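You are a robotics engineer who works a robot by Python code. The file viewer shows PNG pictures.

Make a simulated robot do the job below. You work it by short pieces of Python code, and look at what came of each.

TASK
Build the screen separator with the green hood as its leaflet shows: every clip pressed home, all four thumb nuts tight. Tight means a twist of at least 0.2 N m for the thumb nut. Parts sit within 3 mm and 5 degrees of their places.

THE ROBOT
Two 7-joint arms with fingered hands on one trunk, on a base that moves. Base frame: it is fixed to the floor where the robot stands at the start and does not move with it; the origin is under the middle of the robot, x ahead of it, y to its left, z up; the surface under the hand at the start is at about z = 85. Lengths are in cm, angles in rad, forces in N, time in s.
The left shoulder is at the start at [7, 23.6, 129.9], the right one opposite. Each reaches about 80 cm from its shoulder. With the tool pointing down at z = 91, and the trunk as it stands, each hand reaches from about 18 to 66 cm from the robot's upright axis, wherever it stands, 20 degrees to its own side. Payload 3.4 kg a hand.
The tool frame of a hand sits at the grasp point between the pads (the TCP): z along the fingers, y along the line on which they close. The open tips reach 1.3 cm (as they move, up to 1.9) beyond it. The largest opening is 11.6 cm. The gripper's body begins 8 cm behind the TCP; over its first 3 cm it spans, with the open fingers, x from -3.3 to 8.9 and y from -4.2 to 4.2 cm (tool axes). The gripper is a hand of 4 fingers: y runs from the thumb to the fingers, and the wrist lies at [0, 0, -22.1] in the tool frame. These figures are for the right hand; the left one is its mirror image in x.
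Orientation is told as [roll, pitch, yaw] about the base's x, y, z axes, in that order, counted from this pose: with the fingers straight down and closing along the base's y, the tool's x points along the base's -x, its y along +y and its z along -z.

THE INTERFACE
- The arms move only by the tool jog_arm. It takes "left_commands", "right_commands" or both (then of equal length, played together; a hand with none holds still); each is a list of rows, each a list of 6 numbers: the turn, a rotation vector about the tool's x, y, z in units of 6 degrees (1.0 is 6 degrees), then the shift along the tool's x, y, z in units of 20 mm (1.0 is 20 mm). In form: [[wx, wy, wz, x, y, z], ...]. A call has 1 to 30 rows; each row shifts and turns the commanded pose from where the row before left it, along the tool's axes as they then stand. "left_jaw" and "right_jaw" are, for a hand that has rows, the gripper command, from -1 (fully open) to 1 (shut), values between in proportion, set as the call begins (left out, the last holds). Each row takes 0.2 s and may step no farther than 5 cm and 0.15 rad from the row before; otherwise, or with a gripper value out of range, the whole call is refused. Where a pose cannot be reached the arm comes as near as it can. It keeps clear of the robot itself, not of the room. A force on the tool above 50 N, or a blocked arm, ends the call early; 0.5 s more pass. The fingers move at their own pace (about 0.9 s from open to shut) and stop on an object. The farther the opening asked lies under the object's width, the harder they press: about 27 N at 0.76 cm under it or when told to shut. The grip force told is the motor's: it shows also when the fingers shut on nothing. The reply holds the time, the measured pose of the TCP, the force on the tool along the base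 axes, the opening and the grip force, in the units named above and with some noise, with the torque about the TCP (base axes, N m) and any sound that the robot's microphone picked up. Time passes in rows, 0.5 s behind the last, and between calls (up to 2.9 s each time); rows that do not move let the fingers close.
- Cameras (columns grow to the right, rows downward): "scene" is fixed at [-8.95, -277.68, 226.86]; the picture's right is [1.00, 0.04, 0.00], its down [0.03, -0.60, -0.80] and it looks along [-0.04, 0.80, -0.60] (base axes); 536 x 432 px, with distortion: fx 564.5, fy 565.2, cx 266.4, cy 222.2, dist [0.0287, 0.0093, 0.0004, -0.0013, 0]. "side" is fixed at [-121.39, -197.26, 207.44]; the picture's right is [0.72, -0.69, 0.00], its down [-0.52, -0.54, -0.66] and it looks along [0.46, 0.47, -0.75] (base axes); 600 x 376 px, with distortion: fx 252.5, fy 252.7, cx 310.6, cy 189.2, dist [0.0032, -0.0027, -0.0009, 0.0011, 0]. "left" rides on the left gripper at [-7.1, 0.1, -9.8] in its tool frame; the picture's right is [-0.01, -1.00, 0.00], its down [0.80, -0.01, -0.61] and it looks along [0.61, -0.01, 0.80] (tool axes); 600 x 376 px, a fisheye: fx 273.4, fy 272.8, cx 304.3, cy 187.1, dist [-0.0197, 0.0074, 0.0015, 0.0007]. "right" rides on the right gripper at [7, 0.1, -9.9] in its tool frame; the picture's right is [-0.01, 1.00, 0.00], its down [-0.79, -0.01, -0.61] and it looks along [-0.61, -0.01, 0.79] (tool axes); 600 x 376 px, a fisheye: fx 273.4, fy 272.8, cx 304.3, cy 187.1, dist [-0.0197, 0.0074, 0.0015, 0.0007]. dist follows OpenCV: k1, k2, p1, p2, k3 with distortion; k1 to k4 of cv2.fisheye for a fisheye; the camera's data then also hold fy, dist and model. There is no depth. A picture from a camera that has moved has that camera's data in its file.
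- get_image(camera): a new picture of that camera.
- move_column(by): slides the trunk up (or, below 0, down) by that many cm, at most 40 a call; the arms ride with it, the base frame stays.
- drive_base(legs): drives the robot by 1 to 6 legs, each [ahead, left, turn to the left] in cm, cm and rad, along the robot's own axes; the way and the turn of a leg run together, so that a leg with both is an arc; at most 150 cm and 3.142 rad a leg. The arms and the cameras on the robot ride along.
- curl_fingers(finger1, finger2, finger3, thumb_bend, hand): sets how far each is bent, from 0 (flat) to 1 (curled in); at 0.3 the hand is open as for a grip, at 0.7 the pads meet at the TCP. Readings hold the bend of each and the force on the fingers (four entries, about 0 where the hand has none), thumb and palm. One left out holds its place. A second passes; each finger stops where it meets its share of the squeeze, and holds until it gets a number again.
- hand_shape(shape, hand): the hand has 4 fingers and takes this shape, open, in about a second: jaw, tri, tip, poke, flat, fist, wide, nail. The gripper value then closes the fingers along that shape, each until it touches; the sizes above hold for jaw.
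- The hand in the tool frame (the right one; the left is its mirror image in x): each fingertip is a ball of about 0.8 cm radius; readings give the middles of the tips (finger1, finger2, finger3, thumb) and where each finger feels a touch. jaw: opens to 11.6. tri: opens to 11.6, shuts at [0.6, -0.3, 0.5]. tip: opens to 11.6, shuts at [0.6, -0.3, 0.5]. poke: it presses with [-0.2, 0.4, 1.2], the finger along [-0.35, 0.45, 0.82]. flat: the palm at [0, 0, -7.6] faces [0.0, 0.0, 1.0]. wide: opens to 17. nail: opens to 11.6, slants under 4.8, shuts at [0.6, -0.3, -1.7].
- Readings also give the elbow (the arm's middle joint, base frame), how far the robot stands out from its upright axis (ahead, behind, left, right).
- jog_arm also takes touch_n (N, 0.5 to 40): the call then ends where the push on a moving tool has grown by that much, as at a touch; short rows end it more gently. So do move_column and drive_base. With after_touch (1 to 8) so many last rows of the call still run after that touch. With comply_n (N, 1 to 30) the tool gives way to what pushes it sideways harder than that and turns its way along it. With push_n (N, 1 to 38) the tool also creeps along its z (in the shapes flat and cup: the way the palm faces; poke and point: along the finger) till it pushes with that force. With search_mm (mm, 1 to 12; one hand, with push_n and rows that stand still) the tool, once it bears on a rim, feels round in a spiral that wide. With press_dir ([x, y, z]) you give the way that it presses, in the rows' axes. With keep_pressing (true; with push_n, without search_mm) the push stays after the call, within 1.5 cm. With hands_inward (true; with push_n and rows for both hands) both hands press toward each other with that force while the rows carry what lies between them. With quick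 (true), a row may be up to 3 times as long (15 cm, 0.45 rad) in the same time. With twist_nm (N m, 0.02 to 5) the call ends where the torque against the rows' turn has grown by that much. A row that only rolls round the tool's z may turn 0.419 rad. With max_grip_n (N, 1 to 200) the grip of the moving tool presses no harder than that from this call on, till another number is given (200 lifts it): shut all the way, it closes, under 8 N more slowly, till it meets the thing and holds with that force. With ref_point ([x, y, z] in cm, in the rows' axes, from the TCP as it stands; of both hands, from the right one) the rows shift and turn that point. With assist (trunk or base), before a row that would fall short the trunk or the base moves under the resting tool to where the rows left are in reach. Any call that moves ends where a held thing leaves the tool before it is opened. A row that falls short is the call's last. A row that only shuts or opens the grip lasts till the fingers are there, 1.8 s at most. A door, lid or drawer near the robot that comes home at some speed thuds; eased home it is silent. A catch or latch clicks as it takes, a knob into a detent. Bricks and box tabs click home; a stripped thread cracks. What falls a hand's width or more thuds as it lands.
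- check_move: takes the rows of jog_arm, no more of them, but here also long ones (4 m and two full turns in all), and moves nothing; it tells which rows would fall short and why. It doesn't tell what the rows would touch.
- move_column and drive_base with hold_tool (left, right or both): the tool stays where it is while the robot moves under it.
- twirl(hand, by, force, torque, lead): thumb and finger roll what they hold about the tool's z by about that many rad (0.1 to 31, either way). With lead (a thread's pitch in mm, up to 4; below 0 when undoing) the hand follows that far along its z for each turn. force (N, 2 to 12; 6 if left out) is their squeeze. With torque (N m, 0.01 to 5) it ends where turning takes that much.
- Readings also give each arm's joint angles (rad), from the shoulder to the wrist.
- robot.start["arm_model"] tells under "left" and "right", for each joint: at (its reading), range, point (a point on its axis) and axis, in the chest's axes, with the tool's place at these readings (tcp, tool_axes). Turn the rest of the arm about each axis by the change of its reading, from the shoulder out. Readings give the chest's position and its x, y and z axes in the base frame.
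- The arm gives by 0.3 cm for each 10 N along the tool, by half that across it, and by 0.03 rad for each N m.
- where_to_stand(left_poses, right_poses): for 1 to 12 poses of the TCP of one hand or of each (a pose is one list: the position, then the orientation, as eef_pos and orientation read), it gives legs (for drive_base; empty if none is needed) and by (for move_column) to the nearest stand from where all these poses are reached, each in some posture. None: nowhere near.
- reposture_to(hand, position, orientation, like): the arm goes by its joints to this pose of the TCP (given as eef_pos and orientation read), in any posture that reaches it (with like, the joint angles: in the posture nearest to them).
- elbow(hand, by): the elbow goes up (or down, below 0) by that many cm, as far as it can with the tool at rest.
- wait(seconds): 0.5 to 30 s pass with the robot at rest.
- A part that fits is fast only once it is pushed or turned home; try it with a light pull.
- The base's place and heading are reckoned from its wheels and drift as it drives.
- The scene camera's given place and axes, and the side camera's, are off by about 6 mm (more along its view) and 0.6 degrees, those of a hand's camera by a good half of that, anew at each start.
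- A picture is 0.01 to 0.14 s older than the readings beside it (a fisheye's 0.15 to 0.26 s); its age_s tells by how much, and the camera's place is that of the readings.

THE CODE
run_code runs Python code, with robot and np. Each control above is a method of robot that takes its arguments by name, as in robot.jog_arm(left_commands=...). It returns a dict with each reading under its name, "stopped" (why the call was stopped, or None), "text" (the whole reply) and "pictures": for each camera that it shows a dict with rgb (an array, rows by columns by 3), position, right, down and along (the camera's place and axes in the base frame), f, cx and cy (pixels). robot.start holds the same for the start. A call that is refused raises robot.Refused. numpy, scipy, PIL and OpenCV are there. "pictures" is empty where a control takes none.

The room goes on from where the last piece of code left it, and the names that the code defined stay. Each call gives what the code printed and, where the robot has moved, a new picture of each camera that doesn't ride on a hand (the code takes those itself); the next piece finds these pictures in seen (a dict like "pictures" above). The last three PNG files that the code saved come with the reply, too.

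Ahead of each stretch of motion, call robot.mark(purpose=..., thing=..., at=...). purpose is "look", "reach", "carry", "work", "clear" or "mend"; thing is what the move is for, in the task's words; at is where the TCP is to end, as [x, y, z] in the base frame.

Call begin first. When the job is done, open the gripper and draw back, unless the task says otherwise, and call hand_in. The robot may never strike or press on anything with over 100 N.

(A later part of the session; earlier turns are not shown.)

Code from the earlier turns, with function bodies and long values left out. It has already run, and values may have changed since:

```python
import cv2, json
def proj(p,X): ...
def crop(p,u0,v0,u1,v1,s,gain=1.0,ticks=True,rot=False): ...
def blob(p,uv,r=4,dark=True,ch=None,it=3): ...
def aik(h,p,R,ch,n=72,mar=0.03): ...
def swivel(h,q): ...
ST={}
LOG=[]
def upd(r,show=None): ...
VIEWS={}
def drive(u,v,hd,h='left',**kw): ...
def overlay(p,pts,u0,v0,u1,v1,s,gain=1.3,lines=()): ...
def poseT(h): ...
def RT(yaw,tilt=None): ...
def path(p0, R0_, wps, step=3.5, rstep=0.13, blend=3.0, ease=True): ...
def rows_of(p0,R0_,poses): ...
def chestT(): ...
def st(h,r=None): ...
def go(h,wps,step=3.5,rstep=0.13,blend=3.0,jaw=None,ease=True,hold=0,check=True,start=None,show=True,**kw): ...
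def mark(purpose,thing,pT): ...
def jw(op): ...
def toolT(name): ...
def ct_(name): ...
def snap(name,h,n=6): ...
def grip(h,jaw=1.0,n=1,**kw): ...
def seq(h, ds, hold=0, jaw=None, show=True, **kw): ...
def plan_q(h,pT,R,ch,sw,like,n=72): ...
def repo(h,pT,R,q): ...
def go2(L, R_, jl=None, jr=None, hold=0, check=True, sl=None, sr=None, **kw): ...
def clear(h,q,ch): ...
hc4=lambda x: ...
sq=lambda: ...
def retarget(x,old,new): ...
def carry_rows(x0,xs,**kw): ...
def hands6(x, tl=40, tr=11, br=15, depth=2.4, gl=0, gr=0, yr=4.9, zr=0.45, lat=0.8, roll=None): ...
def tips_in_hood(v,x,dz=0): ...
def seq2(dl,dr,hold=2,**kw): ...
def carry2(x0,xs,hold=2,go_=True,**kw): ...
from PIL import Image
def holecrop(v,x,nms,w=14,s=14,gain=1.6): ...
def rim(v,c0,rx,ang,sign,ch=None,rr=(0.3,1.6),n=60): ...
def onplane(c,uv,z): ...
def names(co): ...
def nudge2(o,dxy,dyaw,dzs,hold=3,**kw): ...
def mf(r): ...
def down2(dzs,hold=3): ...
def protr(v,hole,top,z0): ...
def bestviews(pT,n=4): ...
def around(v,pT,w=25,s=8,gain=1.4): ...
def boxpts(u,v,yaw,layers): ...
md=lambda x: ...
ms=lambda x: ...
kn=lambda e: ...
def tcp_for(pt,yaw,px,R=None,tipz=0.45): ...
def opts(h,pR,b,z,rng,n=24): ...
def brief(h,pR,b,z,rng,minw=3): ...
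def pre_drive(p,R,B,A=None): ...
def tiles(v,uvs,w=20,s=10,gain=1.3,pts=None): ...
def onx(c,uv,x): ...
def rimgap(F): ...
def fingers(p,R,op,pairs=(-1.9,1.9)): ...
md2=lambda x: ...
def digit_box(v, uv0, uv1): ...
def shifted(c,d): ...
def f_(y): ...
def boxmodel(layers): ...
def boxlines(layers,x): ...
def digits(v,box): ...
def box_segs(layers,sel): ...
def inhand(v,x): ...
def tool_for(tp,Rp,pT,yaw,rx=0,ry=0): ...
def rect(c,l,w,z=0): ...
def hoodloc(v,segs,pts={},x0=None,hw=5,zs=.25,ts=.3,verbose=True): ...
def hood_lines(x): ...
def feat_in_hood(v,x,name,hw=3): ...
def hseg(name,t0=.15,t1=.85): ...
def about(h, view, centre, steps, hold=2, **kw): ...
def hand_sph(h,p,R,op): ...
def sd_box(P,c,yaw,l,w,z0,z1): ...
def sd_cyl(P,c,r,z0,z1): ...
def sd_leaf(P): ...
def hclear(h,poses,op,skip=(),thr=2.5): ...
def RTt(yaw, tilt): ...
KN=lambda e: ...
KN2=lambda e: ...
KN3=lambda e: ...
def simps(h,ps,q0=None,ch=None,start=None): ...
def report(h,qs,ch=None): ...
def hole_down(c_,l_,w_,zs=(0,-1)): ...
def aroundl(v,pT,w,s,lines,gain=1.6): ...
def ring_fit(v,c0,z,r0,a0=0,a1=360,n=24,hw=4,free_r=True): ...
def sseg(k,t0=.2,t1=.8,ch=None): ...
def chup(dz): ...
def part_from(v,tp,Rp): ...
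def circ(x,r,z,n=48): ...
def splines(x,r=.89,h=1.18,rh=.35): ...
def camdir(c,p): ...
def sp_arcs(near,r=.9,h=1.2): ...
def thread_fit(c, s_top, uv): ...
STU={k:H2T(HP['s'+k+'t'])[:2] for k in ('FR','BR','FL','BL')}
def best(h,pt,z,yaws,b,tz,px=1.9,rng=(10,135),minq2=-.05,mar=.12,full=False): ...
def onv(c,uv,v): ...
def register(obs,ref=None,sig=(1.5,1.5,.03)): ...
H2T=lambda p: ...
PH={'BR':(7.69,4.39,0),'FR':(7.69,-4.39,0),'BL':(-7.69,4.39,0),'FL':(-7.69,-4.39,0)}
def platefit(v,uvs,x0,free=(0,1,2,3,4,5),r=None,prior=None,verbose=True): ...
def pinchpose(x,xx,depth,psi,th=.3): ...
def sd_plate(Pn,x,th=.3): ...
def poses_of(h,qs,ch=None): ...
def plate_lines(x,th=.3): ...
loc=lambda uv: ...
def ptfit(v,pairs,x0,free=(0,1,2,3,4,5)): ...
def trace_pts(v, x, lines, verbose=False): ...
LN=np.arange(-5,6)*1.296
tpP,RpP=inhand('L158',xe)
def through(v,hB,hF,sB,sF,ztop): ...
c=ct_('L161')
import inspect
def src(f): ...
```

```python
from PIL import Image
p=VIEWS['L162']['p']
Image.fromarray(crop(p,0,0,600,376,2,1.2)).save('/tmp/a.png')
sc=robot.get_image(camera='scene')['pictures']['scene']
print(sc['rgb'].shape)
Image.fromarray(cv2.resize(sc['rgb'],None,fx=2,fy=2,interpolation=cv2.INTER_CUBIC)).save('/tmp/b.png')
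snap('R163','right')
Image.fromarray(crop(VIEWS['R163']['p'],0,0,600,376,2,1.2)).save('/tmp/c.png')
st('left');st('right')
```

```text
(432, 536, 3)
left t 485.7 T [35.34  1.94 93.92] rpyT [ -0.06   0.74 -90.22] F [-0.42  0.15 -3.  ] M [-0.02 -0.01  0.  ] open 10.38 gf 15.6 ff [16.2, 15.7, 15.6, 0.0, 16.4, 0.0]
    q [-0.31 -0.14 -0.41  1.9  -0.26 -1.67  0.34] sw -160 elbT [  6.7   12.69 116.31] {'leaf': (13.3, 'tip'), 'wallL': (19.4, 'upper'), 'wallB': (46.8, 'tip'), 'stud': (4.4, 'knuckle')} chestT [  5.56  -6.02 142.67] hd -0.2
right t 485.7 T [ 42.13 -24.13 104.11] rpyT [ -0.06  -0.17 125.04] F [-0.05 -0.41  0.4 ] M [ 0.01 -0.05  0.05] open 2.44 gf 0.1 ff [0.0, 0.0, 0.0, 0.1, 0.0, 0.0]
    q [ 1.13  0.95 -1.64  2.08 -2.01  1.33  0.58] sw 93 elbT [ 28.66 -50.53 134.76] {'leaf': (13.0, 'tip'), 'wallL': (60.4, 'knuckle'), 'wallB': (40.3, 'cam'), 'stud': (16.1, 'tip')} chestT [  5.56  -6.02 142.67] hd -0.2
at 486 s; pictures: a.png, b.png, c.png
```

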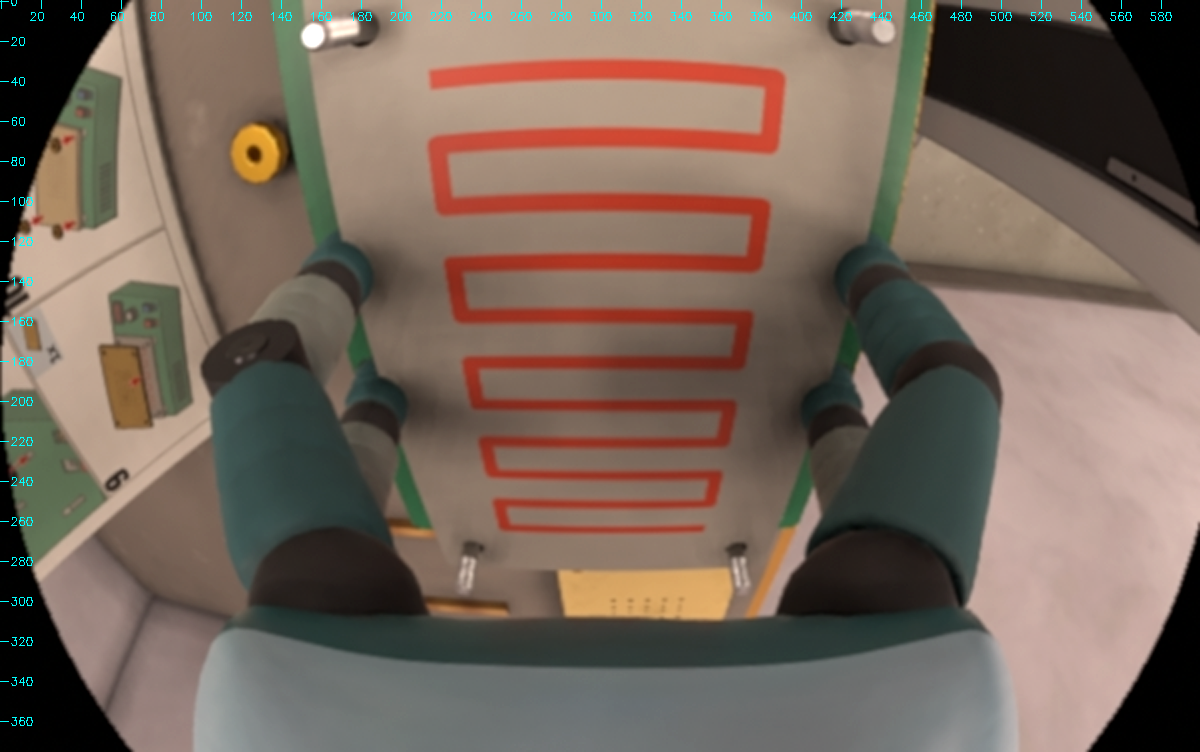

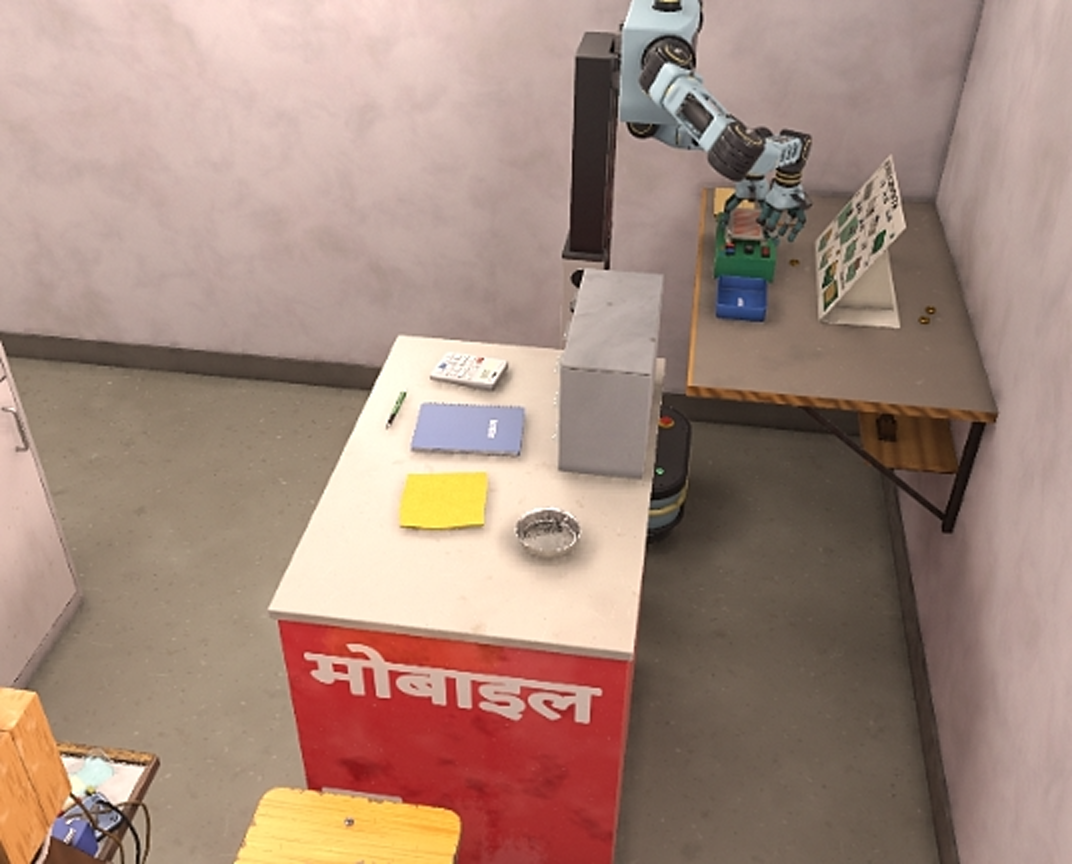

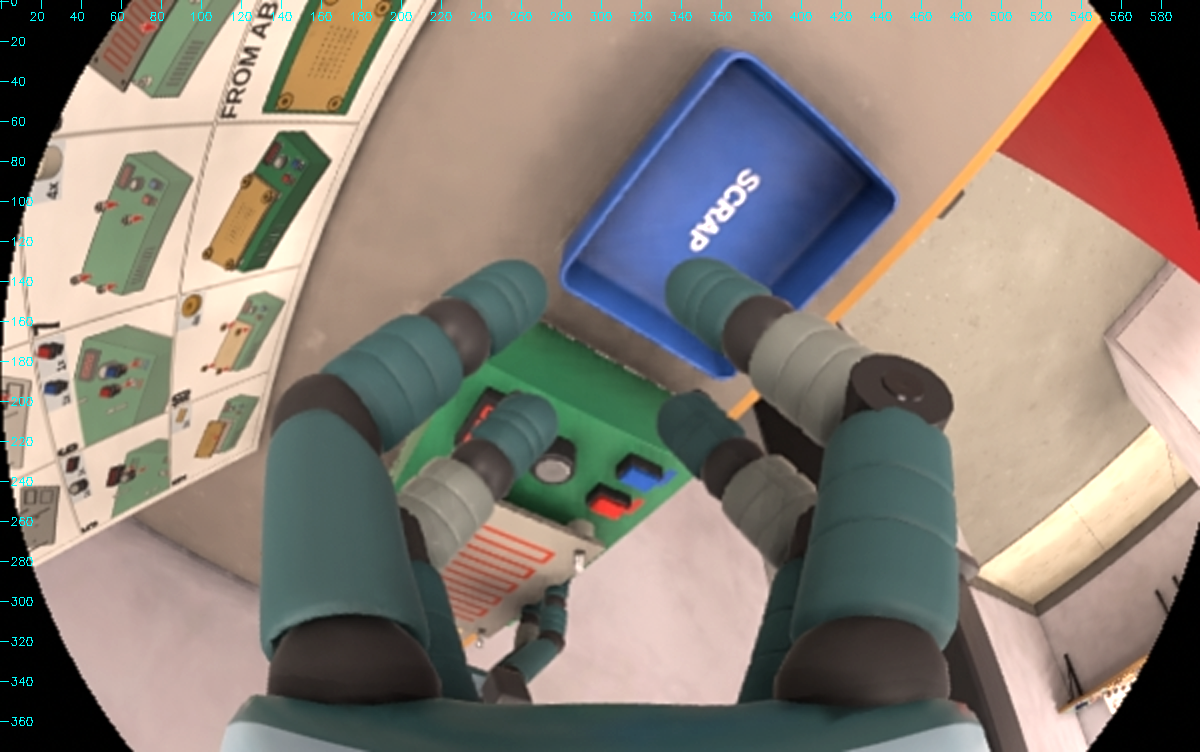

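```python
p=VIEWS['R163']['p']
Image.fromarray(crop(p,235,235,325,305,12,1.3)).save('/tmp/a.png')
c=ct_('R163')
for z in (92.03,93.25,93.55,94.0,95.72):
    print(z,proj(c,np.array([31.05,-5.1,z])))
p=VIEWS['L162']['p']
Image.fromarray(np.hstack([crop(p,140,0,200,40,10,1.2),crop(p,400,0,460,40,10,1.2)])).save('/tmp/b.png')
print(ST['left_fingertips'])
```

```text
92.03 [290.35 263.1 ]
93.25 [290.08 270.55]
93.55 [290.01 272.43]
94.0 [289.91 275.28]
95.72 [289.52 286.53]
[[-1.95, 5.8, 0.67], [1.88, 5.74, 0.59], [1.92, -5.74, 0.68], [-1.92, -5.8, 0.49]]
at 486 s; pictures: a.png, b.png
```

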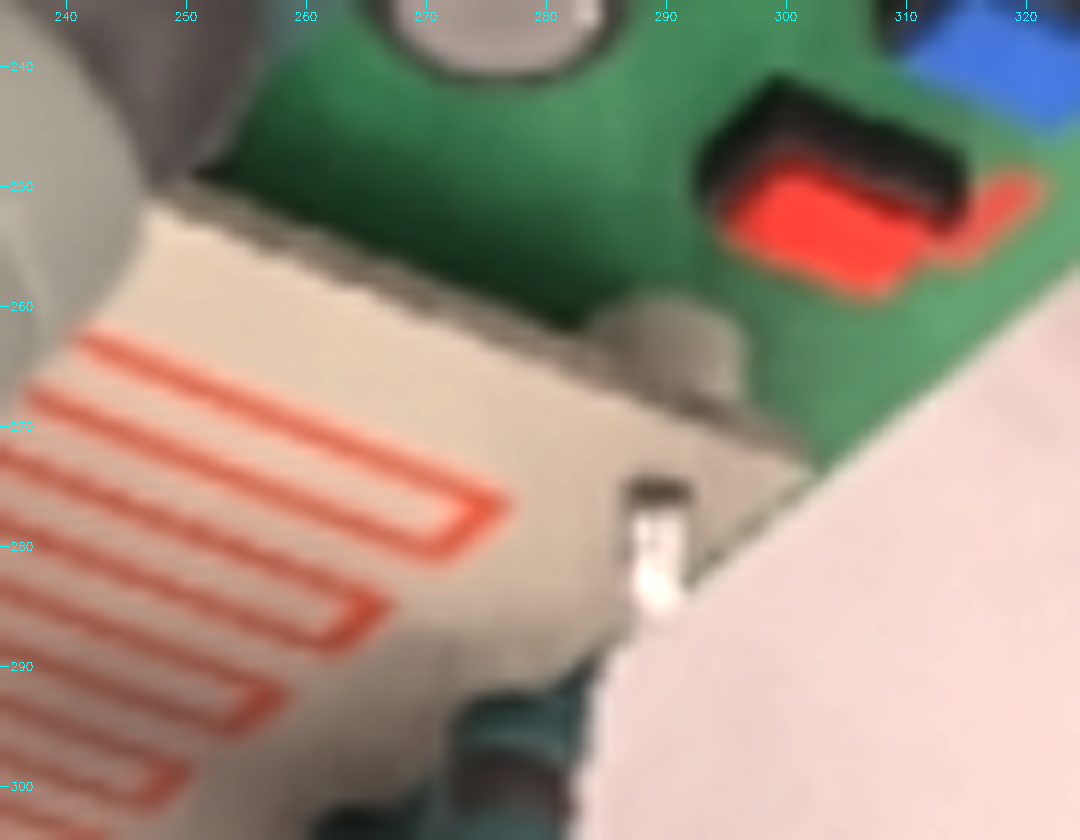

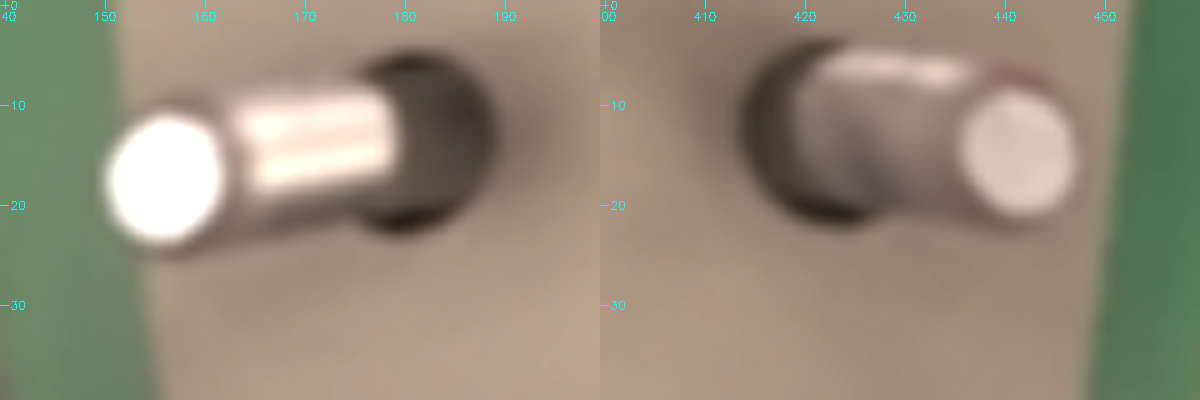

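```python
for l in LOG[-14:]:
    print(l.get('time'),l.get('left_eef_pos'),l.get('left_force'),l.get('left_moment'),l.get('left_opening'),l.get('stopped'))
```

```text
457.6 [42.6, 8.52, 100.46] [0.5, 0.7, -0.8] [0.0, -0.01, -0.01] 3.59 None
460.4 [40.62, 15.07, 100.45] [-0.2, 0.1, 0.5] [-0.01, 0.01, 0.0] 3.02 None
462.6 [49.41, 17.59, 94.54] [0.0, 0.0, 0.4] [-0.02, -0.01, 0.02] 3.02 None
467.1 [49.34, 17.64, 86.03] [-0.7, -0.7, 0.3] [-0.01, 0.0, 0.01] 12.51 None
468.5 [49.5, 17.57, 86.25] [0.3, 0.8, 4.7] [0.03, 0.02, -0.02] 10.61 None
470.2 [50.63, 27.64, 86.54] [-0.2, -0.2, -1.6] [0.09, 0.01, 0.03] 10.65 None
472.2 [50.61, 27.63, 86.54] [0.1, -0.3, -1.7] [0.13, 0.0, 0.02] 10.65 None
473.0 [50.57, 27.53, 86.47] [0.1, 0.2, -0.6] [-0.03, -0.05, -0.02] 10.65 None
475.6 [49.83, 21.06, 85.95] [0.6, -0.2, 2.3] [-0.01, -0.04, 0.02] 12.47 None
477.0 [49.81, 21.06, 86.15] [-0.5, 0.7, 5.6] [-0.02, -0.03, 0.01] 10.64 None
478.3 [50.02, 21.01, 90.23] [0.5, -0.2, -2.2] [0.03, 0.01, -0.03] 10.62 None
482.0 [35.08, -1.46, 96.83] [-0.2, -0.3, -2.3] [-0.04, 0.02, -0.03] 10.62 None
482.9 [35.18, -1.54, 96.25] [-0.1, -0.4, -1.6] [0.0, 0.0, 0.03] 10.62 None
485.7 [35.13, -1.39, 93.92] [-0.4, 0.2, -3.0] [-0.02, -0.01, 0.0] 10.38 stopped in row 11 (left hand): the force on the tool changed by as much as was asked; the commanded pose now lies on the row's line, as far along as the tool got
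at 486 s; pictures: none, as the robot has not moved
```

```python
P,R=poseT('left')
Rg=RT(-88.8)
ps=path(P,R,[(P+[0,0,5.5],R),(np.array([32.37,30.6,99.0]),Rg),(np.array([32.37,30.6,91]),Rg),(np.array([32.37,30.6,86]),Rg)])
qs=simps('left',ps); report('left',qs)
for q in qs[::2]: print(q.round(2),round(swivel('left',q)),clear('left',q,chestT()))
for l in LOG[-30:]:
    print(l.get('time'),l.get('left_eef_pos'),np.round(l.get('left_joint angles'),2),round(swivel('left',np.array(l.get('left_joint angles')))))
```

```text
left [-0.41, 0.15, 0.29, 1.73, 0.25, -1.38, -0.24] sw 155 {'wallL': (7.8, 'hand'), 'leaf': (14.1, 'tip')} margin 0.16 j6 minq2 -0.15 minq4 1.73
[-0.31 -0.15 -0.42  1.95 -0.27 -1.72  0.33] -160 {'leaf': (14.1, 'tip'), 'wallL': (19.4, 'upper'), 'wallB': (46.8, 'tip'), 'stud': (4.7, 'tip')}
[-0.33 -0.11 -0.38  2.12 -0.24 -1.84  0.27] -164 {'leaf': (16.3, 'tip'), 'wallL': (19.4, 'upper'), 'wallB': (47.1, 'tip'), 'stud': (4.4, 'tip')}
[-0.39 -0.02 -0.2   2.22 -0.11 -1.84  0.16] -172 {'leaf': (16.9, 'tip'), 'wallL': (19.4, 'upper'), 'wallB': (47.8, 'tip'), 'stud': (2.7, 'tip')}
[-0.44  0.05  0.01  2.26  0.05 -1.82  0.04] 176 {'leaf': (18.1, 'tip'), 'wallL': (17.5, 'elbow'), 'wallB': (48.5, 'tip'), 'stud': (6.0, 'tip')}
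[-0.46  0.12  0.23  2.24  0.21 -1.8  -0.08] 164 {'leaf': (21.3, 'tip'), 'wallL': (13.4, 'hand'), 'wallB': (49.2, 'tip'), 'stud': (12.3, 'tip')}
[-0.47  0.17  0.37  2.14  0.31 -1.73 -0.18] 155 {'leaf': (24.1, 'tip'), 'wallL': (8.1, 'hand'), 'wallB': (49.7, 'tip'), 'stud': (14.6, 'cam')}
[-0.45  0.15  0.33  1.92  0.28 -1.53 -0.22] 155 {'leaf': (22.2, 'tip'), 'wallL': (7.8, 'hand'), 'wallB': (49.8, 'tip'), 'stud': (10.6, 'cam')}
[-0.41  0.15  0.29  1.73  0.25 -1.38 -0.24] 155 {'leaf': (21.6, 'tip'), 'wallL': (7.8, 'hand'), 'wallB': (49.8, 'tip'), 'stud': (8.8, 'cam')}
411.5 [32.18, 9.15, 97.64] [-0.36  0.44 -0.39  2.37  0.25 -1.84  0.61] 161
415.2 [31.96, 9.1, 93.29] [-0.39  0.44 -0.41  2.24  0.22 -1.69  0.6 ] 161
419.5 [31.32, 3.71, 99.96] [-0.3   0.33 -0.48  2.4   0.24 -1.9   0.66] 170
422.3 [36.85, 26.28, 99.93] [-0.3   0.33 -0.48  2.4   0.24 -1.9   0.66] 170
425.3 [36.89, 26.31, 99.92] [-0.31  0.34 -0.48  2.4   0.24 -1.9   0.66] 170
427.3 [36.9, 26.31, 99.92] [-0.31  0.34 -0.48  2.4   0.24 -1.9   0.66] 170
428.9 [36.9, 26.31, 99.92] [-0.31  0.34 -0.48  2.4   0.24 -1.9   0.66] 170
432.3 [36.87, 26.56, 99.99] [-0.3   0.33 -0.48  2.4   0.24 -1.91  0.66] 170
435.2 [31.3, 3.49, 100.01] [-0.3   0.33 -0.48  2.4   0.24 -1.91  0.66] 170
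441.5 [51.76, 16.33, 91.5] [ 0.18  0.4  -0.26  1.58  0.44 -1.64  0.23] 150
443.1 [51.75, 16.3, 90.03] [ 0.18  0.4  -0.27  1.54  0.42 -1.61  0.22] 150
446.9 [51.66, 16.31, 87.02] [ 0.18  0.38 -0.29  1.43  0.41 -1.51  0.19] 150
451.1 [51.59, 16.35, 86.63] [ 0.18  0.37 -0.3   1.42  0.4  -1.5   0.19] 150
452.6 [51.79, 16.34, 86.75] [ 0.18  0.37 -0.3   1.42  0.4  -1.5   0.19] 150
453.9 [51.71, 16.3, 89.42] [ 0.18  0.39 -0.28  1.52  0.42 -1.58  0.21] 150
456.4 [42.27, 5.75, 98.0] [ 0.04  0.29 -0.45  2.04  0.28 -1.94  0.56] 161
457.6 [42.6, 8.52, 100.46] [ 0.04  0.34 -0.36  2.12  0.35 -2.01  0.52] 158
460.4 [40.62, 15.07, 100.45] [-0.89  0.37 -0.28  2.31 -1.03 -0.74 -1.87] 179
462.6 [49.41, 17.59, 94.54] [ 0.08  0.01  0.14  1.76 -0.   -1.84 -0.03] -180
467.1 [49.34, 17.64, 86.03] [ 0.07  0.01  0.15  1.49  0.01 -1.56 -0.04] -180
468.5 [49.5, 17.57, 86.25] [ 0.07  0.01  0.15  1.49  0.   -1.56 -0.04] -180
470.2 [50.63, 27.64, 86.54] [ 0.14  0.21  0.3   1.34  0.23 -1.57 -0.33] 169
472.2 [50.61, 27.63, 86.54] [ 0.14  0.21  0.3   1.34  0.23 -1.57 -0.32] 169
473.0 [50.57, 27.53, 86.47] [ 0.12  0.2   0.28  1.36  0.2  -1.56 -0.3 ] 168
475.6 [49.83, 21.06, 85.95] [ 0.08  0.1   0.16  1.46  0.08 -1.55 -0.17] 174
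477.0 [49.81, 21.06, 86.15] [ 0.08  0.1   0.16  1.46  0.08 -1.56 -0.17] 174
478.3 [50.02, 21.01, 90.23] [ 0.08  0.09  0.16  1.46  0.08 -1.56 -0.17] 174
482.0 [35.08, -1.46, 96.83] [-0.31 -0.15 -0.43  1.98 -0.27 -1.76  0.34] -160
482.9 [35.18, -1.54, 96.25] [-0.31 -0.15 -0.43  1.97 -0.27 -1.74  0.33] -160
485.7 [35.13, -1.39, 93.92] [-0.31 -0.14 -0.41  1.9  -0.26 -1.66  0.34] -160
at 486 s; pictures: none, as the robot has not moved
```

```python
jww=lambda op: float(np.clip(1-2*op/17,-1,1))
P,R=poseT('left')
mark('clear','heater plate',P+[0,0,5])
r=seq('left',[[0,0,-.15],[0,0,-.1],[0,0,0],[0,0,0],[0,0,1.],[0,0,2.0],[0,0,1.5],[0,0,.7]],jaw=jww(12.6))
print(r['text'][-400:])
snap('L164','left'); snap('R165','right')
Image.fromarray(crop(VIEWS['L164']['p'],0,0,600,376,2,1.2)).save('/tmp/a.png')
Image.fromarray(crop(VIEWS['R165']['p'],215,235,325,335,9,1.3)).save('/tmp/b.png')
```

```text
left t 487.8 T [35.22  2.04 98.93] rpyT [ -0.06   0.63 -90.22] F [-0.07 -1.12  0.3 ] M [ 0.   -0.01  0.01] open 12.79 gf 0.1 ff [0.0, 0.0, 0.0, 0.0, 0.0, 0.0]
    q [-0.29 -0.13 -0.45  2.05 -0.26 -1.83  0.34] sw -162 elbT [  7.16  12.63 116.29] {'leaf': (15.9, 'tip'), 'wallL': (19.4, 'upper'), 'wallB': (46.9, 'tip'), 'stud': (5.4, 'tip')} chestT [  5.5   -6.04 142.72] hd -0.2
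     ["left joints allow a turn about the tool's z of: [4.887, 0.0]", 'stops so far: 1']
.644, 2.079, -2.011, 1.328, 0.576]
right_elbow: [22.25, -52.69, 134.76]
left joints allow a turn about the tool's z of: [4.887, 0.0]
trunk travel left (down, up): [-93.4, 0.6]
robot x, y, heading: [4.73, -5.48, -0.122]
stands out: [43.2, 26.3, 29.4, 50.6]
chest position: [4.55, -5.76, 142.72]
chest axes: [[0.9924, -0.1233, -0.0016], [0.1233, 0.9924, 0.0009], [0.0014, -0.0011, 1.0]]
stops so far: 1
at 488 s; pictures: scene, side, a.png, b.png
```

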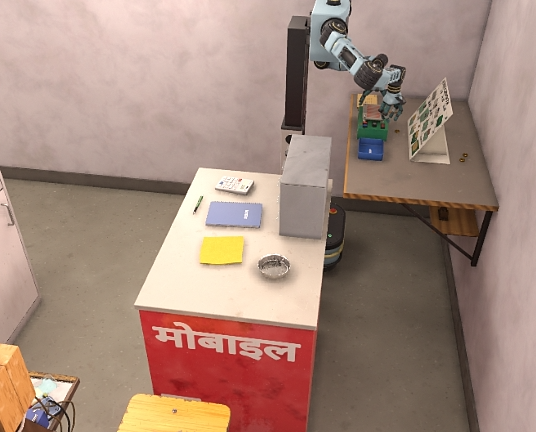

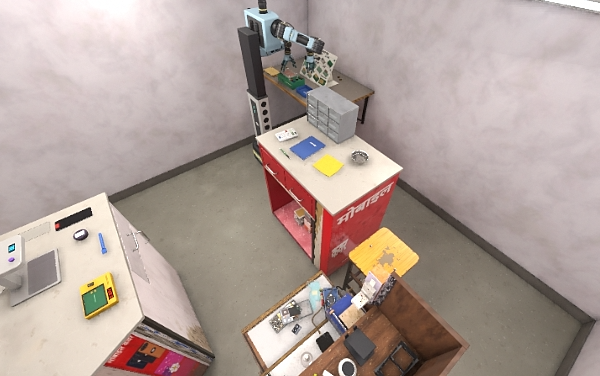

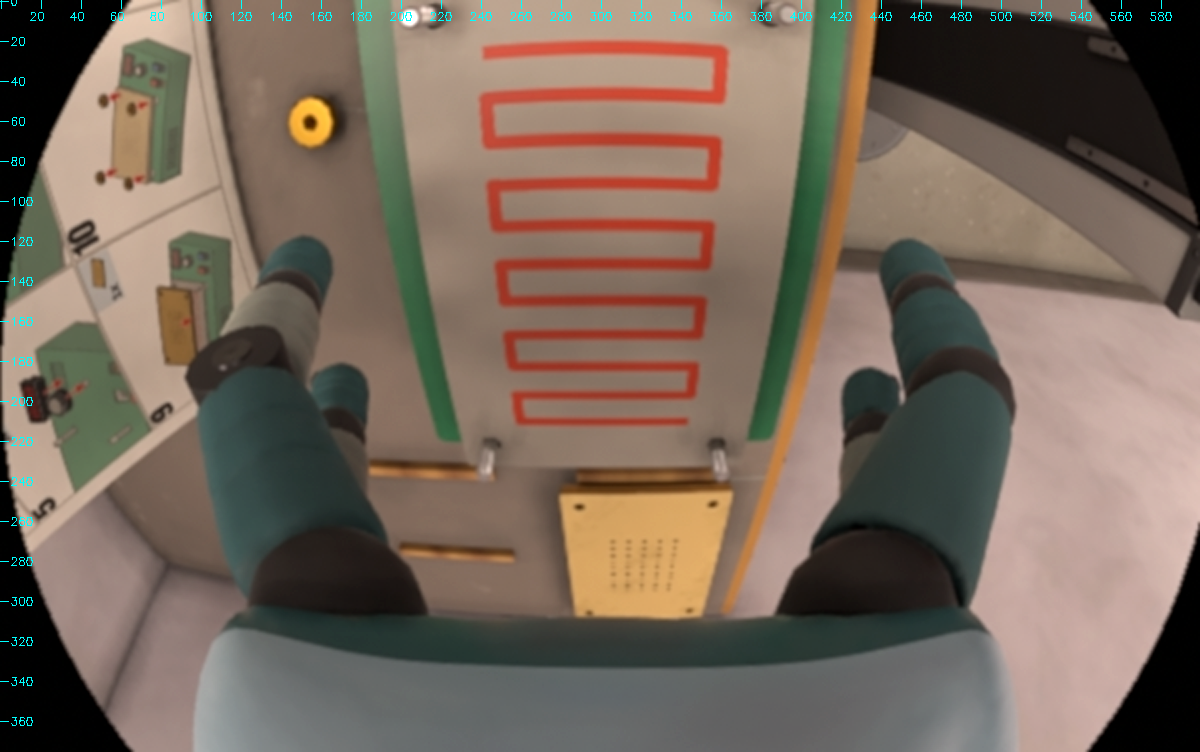

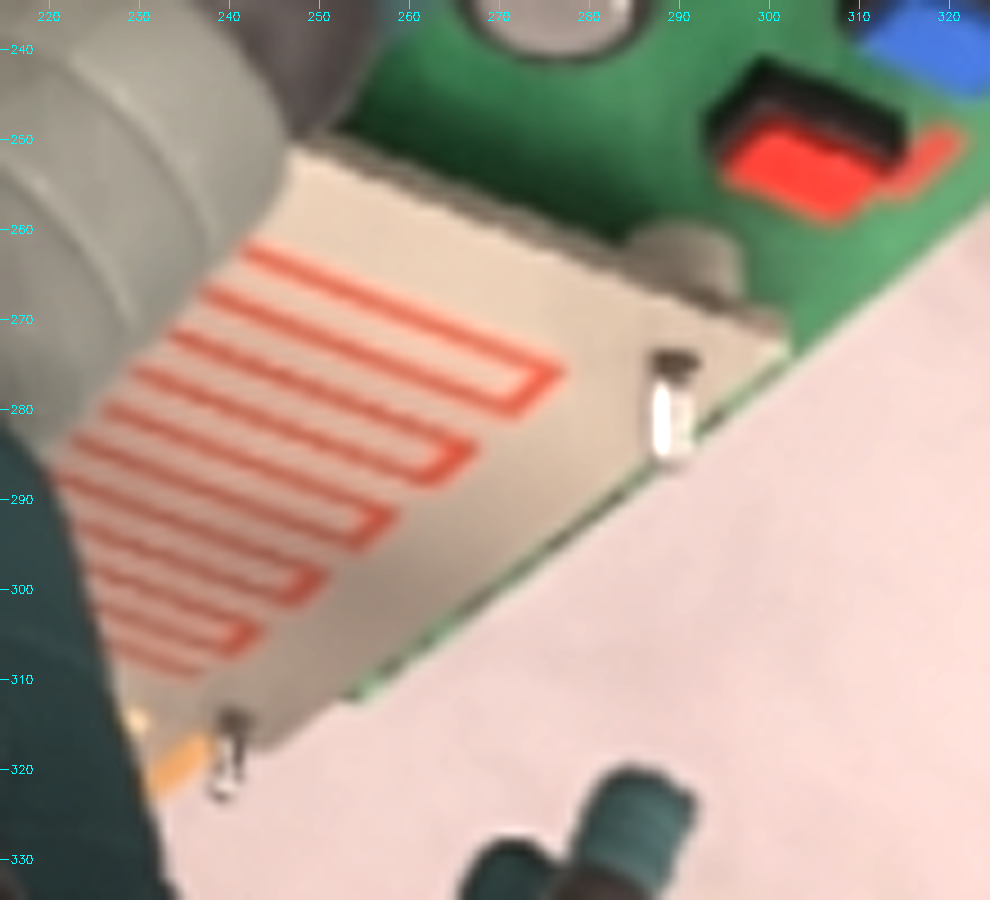

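```python
p=VIEWS['L164']['p']
Image.fromarray(np.vstack([np.hstack([crop(p,190,0,240,30,12,1.2),crop(p,365,0,415,30,12,1.2)]),np.hstack([crop(p,220,212,270,247,12,1.3),crop(p,335,212,385,247,12,1.3)])])).save('/tmp/a.png')
Image.fromarray(crop(p,270,225,380,312,10,1.2)).save('/tmp/b.png')
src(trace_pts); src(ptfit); print(LN)
```

```text
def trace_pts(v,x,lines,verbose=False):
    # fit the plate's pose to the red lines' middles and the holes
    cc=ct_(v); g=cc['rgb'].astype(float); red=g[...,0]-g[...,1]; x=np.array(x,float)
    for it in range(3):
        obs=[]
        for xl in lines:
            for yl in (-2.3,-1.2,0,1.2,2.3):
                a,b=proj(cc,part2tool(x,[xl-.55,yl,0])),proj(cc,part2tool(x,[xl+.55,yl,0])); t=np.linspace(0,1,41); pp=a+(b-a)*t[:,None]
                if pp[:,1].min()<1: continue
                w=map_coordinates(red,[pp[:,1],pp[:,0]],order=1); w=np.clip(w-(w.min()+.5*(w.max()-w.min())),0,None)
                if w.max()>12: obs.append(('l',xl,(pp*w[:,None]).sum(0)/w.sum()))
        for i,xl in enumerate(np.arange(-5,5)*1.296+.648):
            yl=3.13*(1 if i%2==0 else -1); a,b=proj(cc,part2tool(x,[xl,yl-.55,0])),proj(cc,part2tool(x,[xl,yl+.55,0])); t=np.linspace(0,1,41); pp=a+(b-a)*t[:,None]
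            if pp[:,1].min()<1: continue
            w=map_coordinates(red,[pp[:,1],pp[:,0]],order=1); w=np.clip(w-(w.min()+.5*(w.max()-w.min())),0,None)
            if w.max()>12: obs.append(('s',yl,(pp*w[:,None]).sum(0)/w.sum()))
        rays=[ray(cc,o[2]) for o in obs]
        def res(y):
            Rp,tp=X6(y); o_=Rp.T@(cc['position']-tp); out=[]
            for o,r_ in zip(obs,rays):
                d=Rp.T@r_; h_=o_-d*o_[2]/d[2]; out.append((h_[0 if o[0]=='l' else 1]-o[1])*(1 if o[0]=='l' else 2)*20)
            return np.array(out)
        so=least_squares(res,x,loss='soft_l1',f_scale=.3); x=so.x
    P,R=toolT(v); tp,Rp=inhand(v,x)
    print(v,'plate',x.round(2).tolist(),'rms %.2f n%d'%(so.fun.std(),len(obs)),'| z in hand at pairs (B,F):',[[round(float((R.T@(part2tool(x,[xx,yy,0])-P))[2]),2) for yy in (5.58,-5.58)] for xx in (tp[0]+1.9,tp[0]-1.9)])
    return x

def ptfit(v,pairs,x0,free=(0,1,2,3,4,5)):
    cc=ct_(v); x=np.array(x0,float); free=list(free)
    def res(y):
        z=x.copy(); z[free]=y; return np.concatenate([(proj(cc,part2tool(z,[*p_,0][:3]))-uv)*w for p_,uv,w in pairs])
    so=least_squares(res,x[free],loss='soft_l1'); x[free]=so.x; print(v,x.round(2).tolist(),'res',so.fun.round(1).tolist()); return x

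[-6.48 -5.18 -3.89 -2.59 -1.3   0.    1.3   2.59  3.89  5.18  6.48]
at 488 s; pictures: a.png, b.png
```

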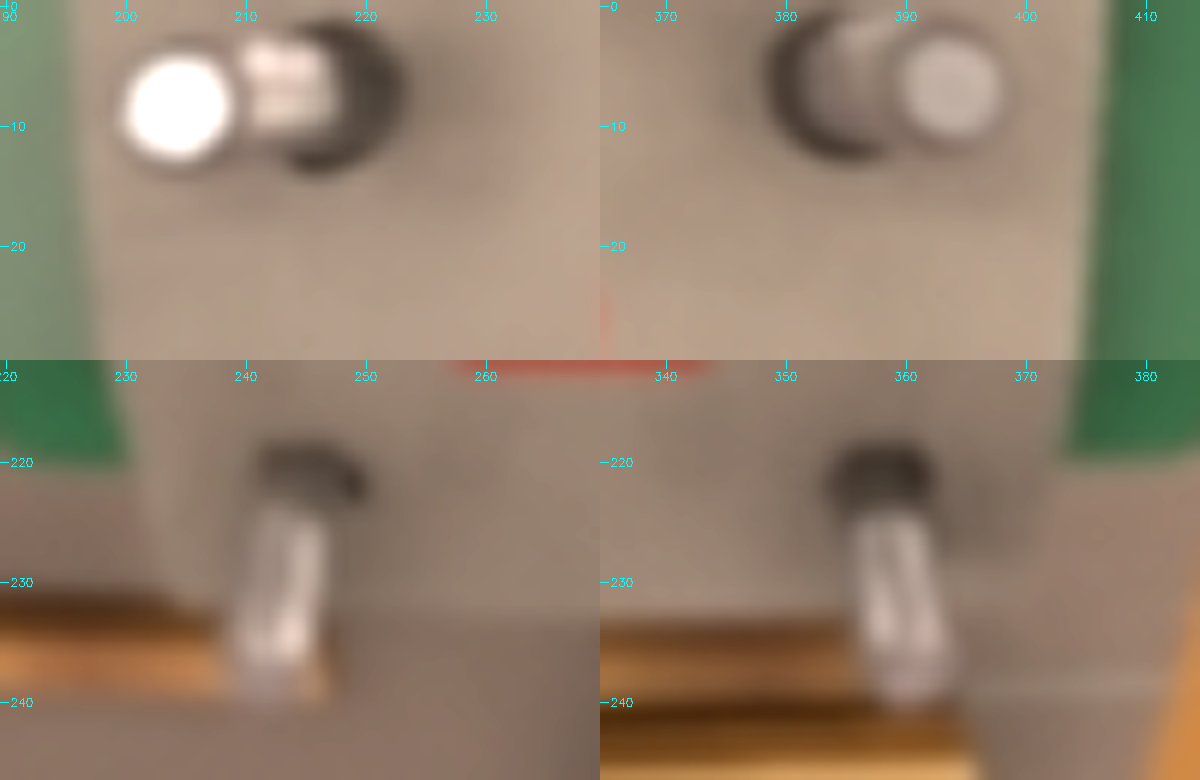

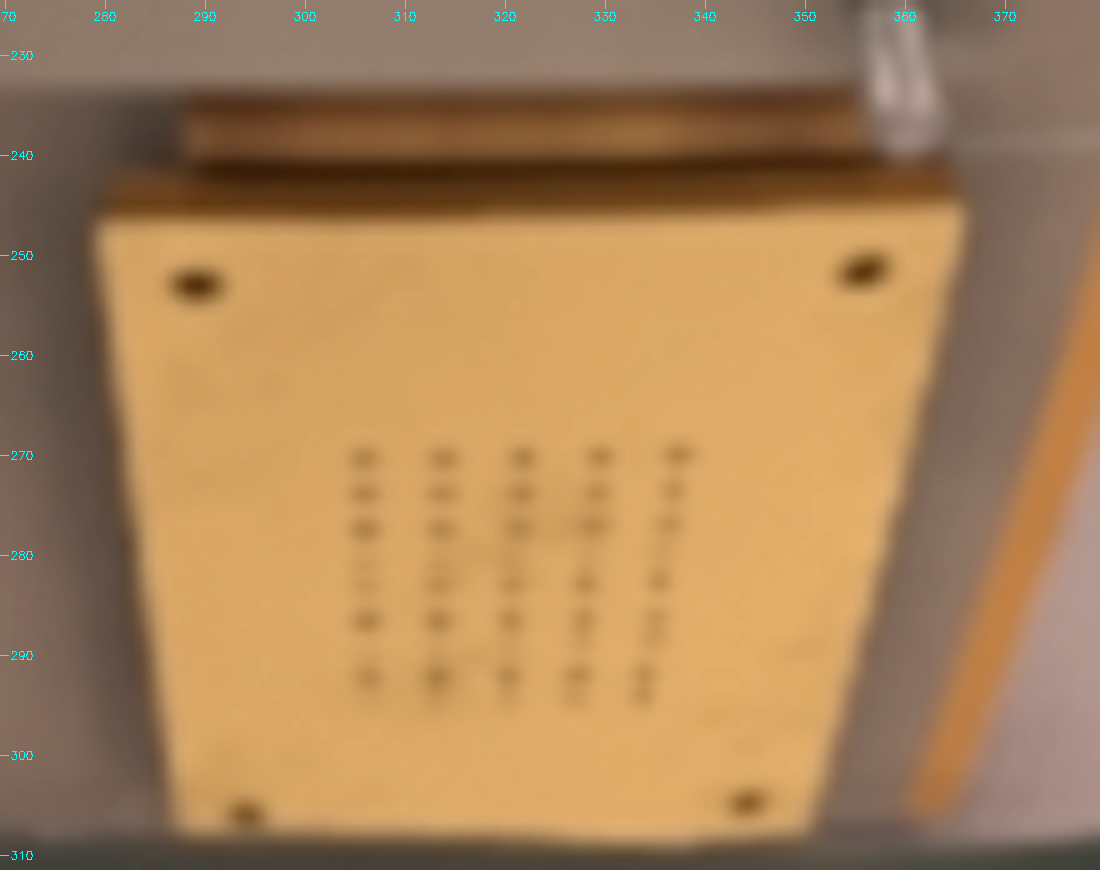

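```python
xh=trace_pts('L164',[35.4,2.55,93.7,0,0,-89.6],LN)
xh2=platefit('L164',{'BR':(216.6,7.6),'FR':(384.9,6.3),'BL':(245.5,221.6),'FL':(358,221.4)},xh,r=False)
c=ct_('L164')
for k,uv in {'BR':(204.3,8.5),'FR':(393.8,6.8),'BL':(242,238),'FL':(360.3,238)}.items():
    print(k,[onplane(c,uv,z).round(2) for z in (95.5,95.72,95.9)])
xg=platefit('L164',{'BR':(289.2,253),'FR':(355.8,251.5),'BL':(294.2,306),'FL':(344.3,304.8)},[32.37,31.24,86.52,0,0,-88.8],r={k:4 for k in PH})
xg2=platefit('L164',{'BR':(289.2,253),'FR':(355.8,251.5),'BL':(294.2,306),'FL':(344.3,304.8)},[32.37,31.24,86.52,0,0,-88.8],free=(0,1,5),r={k:4 for k in PH})
```

```text
L164 plate [35.34, 2.49, 94.13, 0.18, 0.04, -89.85] rms 0.12 n65 | z in hand at pairs (B,F): [[4.74, 4.8], [4.78, 4.84]]
L164 plate [35.33, 2.48, 94.17, 0.14, -0.02, -89.72] res [-0.08, -0.21, -0.07, 0.13, 0.26, 0.02, -0.11, 0.06] {'BR': [216.6, 7.6], 'FR': [384.9, 6.3], 'BL': [245.5, 221.6], 'FL': [358.0, 221.4]}
BR [array([39.98, -5.19, 95.5 ]), array([39.9 , -5.19, 95.72]), array([39.84, -5.19, 95.9 ])]
FR [array([30.91, -5.25, 95.5 ]), array([30.98, -5.24, 95.72]), array([31.04, -5.23, 95.9 ])]
BL [array([39.84, 10.65, 95.5 ]), array([39.77, 10.4 , 95.72]), array([39.71, 10.19, 95.9 ])]
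FL [array([30.84, 10.59, 95.5 ]), array([30.92, 10.34, 95.72]), array([30.97, 10.13, 95.9 ])]
L164 plate [32.47, 31.0, 87.39, 1.26, 4.28, -89.08] res [0.05, 0.46, -0.0, -0.47, -0.05, -0.53, -0.0, 0.54] {'BR': [289.2, 253.0], 'FR': [356.0, 251.6], 'BL': [293.9, 312.5], 'FL': [344.8, 309.4]}
L164 plate [32.4, 31.92, 86.52, 0.0, 0.0, -88.86] res [0.69, 2.41, -0.82, 2.41, 0.81, -5.75, -0.71, -3.77] {'BR': [289.2, 253.0], 'FR': [356.0, 251.6], 'BL': [293.9, 312.5], 'FL': [344.8, 309.4]}
at 488 s; pictures: none, as the robot has not moved
```

```python
names=list(VIEWS)[-32:]
for n in names:
    P,R=toolT(n); c=ct_(n)
    print(n,P.round(1),{k:(proj(c,np.array([*STU[k],94.])).round(0).tolist(),round(float(np.linalg.norm(c['position']-[*STU[k],94])),0)) for k in STU})
```

```text
L140 [ 31.    6.3 100. ] {'FR': ([305.0, -49.0], 18.0), 'BR': ([164.0, -31.0], 20.0), 'FL': ([303.0, 180.0], 19.0), 'BL': ([188.0, 180.0], 21.0)}
R141 [41.8 -4.3 98. ] {'FR': ([266.0, 260.0], 22.0), 'BR': ([302.0, 176.0], 16.0), 'FL': ([97.0, 210.0], 25.0), 'BL': ([83.0, 116.0], 20.0)}
L141 [49.8 21.5 91.5] {'FR': ([674.0, -225.0], 28.0), 'BR': ([550.0, -337.0], 23.0), 'FL': ([662.0, 28.0], 21.0), 'BL': ([581.0, -43.0], 13.0)}
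R142 [41.6 -4.4 97.2] {'FR': ([266.0, 266.0], 22.0), 'BR': ([302.0, 181.0], 16.0), 'FL': ([93.0, 214.0], 25.0), 'BL': ([76.0, 119.0], 20.0)}
L142 [49.8 21.4 90.1] {'FR': ([699.0, -241.0], 28.0), 'BR': ([573.0, -371.0], 23.0), 'FL': ([683.0, 33.0], 20.0), 'BL': ([609.0, -44.0], 12.0)}
R143 [41.7 -4.2 93.5] {'FR': ([263.0, 308.0], 20.0), 'BR': ([304.0, 230.0], 13.0), 'FL': ([73.0, 249.0], 23.0), 'BL': ([40.0, 152.0], 18.0)}
L143 [49.7 21.5 87. ] {'FR': ([773.0, -274.0], 27.0), 'BR': ([648.0, -462.0], 22.0), 'FL': ([740.0, 53.0], 19.0), 'BL': ([701.0, -39.0], 11.0)}
R144 [ 42.  -24.1 100. ] {'FR': ([288.0, 304.0], 33.0), 'BR': ([219.0, 279.0], 30.0), 'FL': ([237.0, 337.0], 46.0), 'BL': ([186.0, 320.0], 44.0)}
L144 [49.6 21.5 86.6] {'FR': ([785.0, -282.0], 27.0), 'BR': ([657.0, -481.0], 22.0), 'FL': ([749.0, 55.0], 19.0), 'BL': ([716.0, -40.0], 11.0)}
L145 [49.7 21.5 86.7] {'FR': ([783.0, -278.0], 27.0), 'BR': ([658.0, -474.0], 22.0), 'FL': ([746.0, 56.0], 19.0), 'BL': ([712.0, -36.0], 11.0)}
L146 [49.7 21.4 89.4] {'FR': ([714.0, -249.0], 28.0), 'BR': ([585.0, -391.0], 23.0), 'FL': ([695.0, 37.0], 20.0), 'BL': ([627.0, -44.0], 12.0)}
L147 [41.6  9.8 98. ] {'FR': ([501.0, -90.0], 19.0), 'BR': ([342.0, -132.0], 16.0), 'FL': ([465.0, 144.0], 19.0), 'BL': ([335.0, 138.0], 16.0)}
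R147 [ 42.1 -23.9 100.1] {'FR': ([290.0, 303.0], 33.0), 'BR': ([221.0, 279.0], 30.0), 'FL': ([239.0, 337.0], 46.0), 'BL': ([187.0, 319.0], 44.0)}
L148 [41.6  9.8 98. ] {'FR': ([501.0, -90.0], 19.0), 'BR': ([342.0, -132.0], 16.0), 'FL': ([465.0, 144.0], 19.0), 'BL': ([335.0, 138.0], 16.0)}
L149 [ 38.8  18.9 100.3] {'FR': ([182.0, 410.0], 30.0), 'BR': ([235.0, 357.0], 32.0), 'FL': ([124.0, 321.0], 17.0), 'BL': ([221.0, 254.0], 20.0)}
L150 [ 38.8  18.9 100.3] {'FR': ([182.0, 410.0], 30.0), 'BR': ([235.0, 357.0], 32.0), 'FL': ([124.0, 321.0], 17.0), 'BL': ([221.0, 254.0], 20.0)}
R150 [ 42.1 -24.1  99.9] {'FR': ([289.0, 305.0], 33.0), 'BR': ([220.0, 280.0], 30.0), 'FL': ([238.0, 338.0], 46.0), 'BL': ([186.0, 320.0], 44.0)}
L151 [47.2 22.5 94.5] {'FR': ([635.0, -177.0], 29.0), 'BR': ([525.0, -275.0], 25.0), 'FL': ([608.0, 28.0], 21.0), 'BL': ([512.0, -48.0], 14.0)}
L152 [47.2 22.5 86. ] {'FR': ([803.0, -237.0], 27.0), 'BR': ([699.0, -456.0], 23.0), 'FL': ([748.0, 81.0], 18.0), 'BL': ([729.0, -52.0], 10.0)}
L153 [47.3 22.4 86.2] {'FR': ([801.0, -231.0], 27.0), 'BR': ([698.0, -448.0], 22.0), 'FL': ([744.0, 83.0], 18.0), 'BL': ([722.0, -45.0], 10.0)}
L154 [47.2 32.5 86.5] {'FR': ([658.0, -412.0], 36.0), 'BR': ([504.0, -527.0], 33.0), 'FL': ([727.0, -204.0], 23.0), 'BL': ([591.0, -377.0], 18.0)}
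L155 [47.2 32.5 86.5] {'FR': ([659.0, -412.0], 36.0), 'BR': ([505.0, -528.0], 33.0), 'FL': ([727.0, -204.0], 23.0), 'BL': ([592.0, -377.0], 18.0)}
L156 [47.3 25.9 85.9] {'FR': ([772.0, -397.0], 29.0), 'BR': ([596.0, -600.0], 25.0), 'FL': ([787.0, -57.0], 19.0), 'BL': ([722.0, -268.0], 12.0)}
L157 [47.3 25.9 86.1] {'FR': ([769.0, -392.0], 29.0), 'BR': ([594.0, -593.0], 25.0), 'FL': ([782.0, -55.0], 19.0), 'BL': ([714.0, -261.0], 12.0)}
L158 [47.4 25.9 90.2] {'FR': ([669.0, -322.0], 30.0), 'BR': ([515.0, -446.0], 26.0), 'FL': ([682.0, -62.0], 20.0), 'BL': ([568.0, -184.0], 13.0)}
L159 [35.3  1.9 96.8] {'FR': ([399.0, 15.0], 14.0), 'BR': ([208.0, 13.0], 14.0), 'FL': ([361.0, 243.0], 21.0), 'BL': ([243.0, 242.0], 21.0)}
L160 [35.3  1.8 96.2] {'FR': ([402.0, 15.0], 13.0), 'BR': ([202.0, 16.0], 13.0), 'FL': ([363.0, 249.0], 20.0), 'BL': ([242.0, 249.0], 20.0)}
L161 [35.3  1.9 93.9] {'FR': ([422.0, 17.0], 11.0), 'BR': ([181.0, 19.0], 11.0), 'FL': ([367.0, 275.0], 19.0), 'BL': ([237.0, 274.0], 19.0)}
L162 [35.3  1.9 93.9] {'FR': ([422.0, 17.0], 11.0), 'BR': ([181.0, 19.0], 11.0), 'FL': ([367.0, 275.0], 19.0), 'BL': ([237.0, 274.0], 19.0)}
R163 [ 42.1 -24.1 104.2] {'FR': ([290.0, 276.0], 35.0), 'BR': ([227.0, 250.0], 33.0), 'FL': ([241.0, 315.0], 48.0), 'BL': ([192.0, 297.0], 46.0)}
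L164 [35.2  2.  98.9] {'FR': ([384.0, 10.0], 16.0), 'BR': ([218.0, 11.0], 16.0), 'FL': ([357.0, 222.0], 22.0), 'BL': ([246.0, 222.0], 22.0)}
R165 [ 42.1 -24.1 104.2] {'FR': ([290.0, 276.0], 35.0), 'BR': ([227.0, 250.0], 33.0), 'FL': ([241.0, 315.0], 48.0), 'BL': ([192.0, 297.0], 46.0)}
at 488 s; pictures: none, as the robot has not moved
```

```python
def sidez(v,k,w=22,s=12,zs=(92.03,93.25,93.7,94.5,95.72),r=.9):
    c=ct_(v); uv=np.round(proj(c,np.array([*STU[k],93.7]))).astype(int); u0=int(np.clip(uv[0]-w,0,600-2*w)); v0=int(np.clip(uv[1]-w,0,376-2*w))
    return np.hstack([crop(c,u0,v0,u0+2*w,v0+2*w,s,1.4),overlay(c,{'t':np.array([*STU[k],95.72])},u0,v0,u0+2*w,v0+2*w,s,1.4,lines=[circ([*STU[k],0,0,0,0],r,z) for z in zs[:2]])])
Image.fromarray(np.vstack([sidez('L149','FL',30,9),sidez('L149','BL',30,9)])).save('/tmp/a.png')
Image.fromarray(np.vstack([sidez('R150','FR',18,15),sidez('R143','FR',27,10)])).save('/tmp/b.png')
```

```text
at 488 s; pictures: a.png, b.png
```

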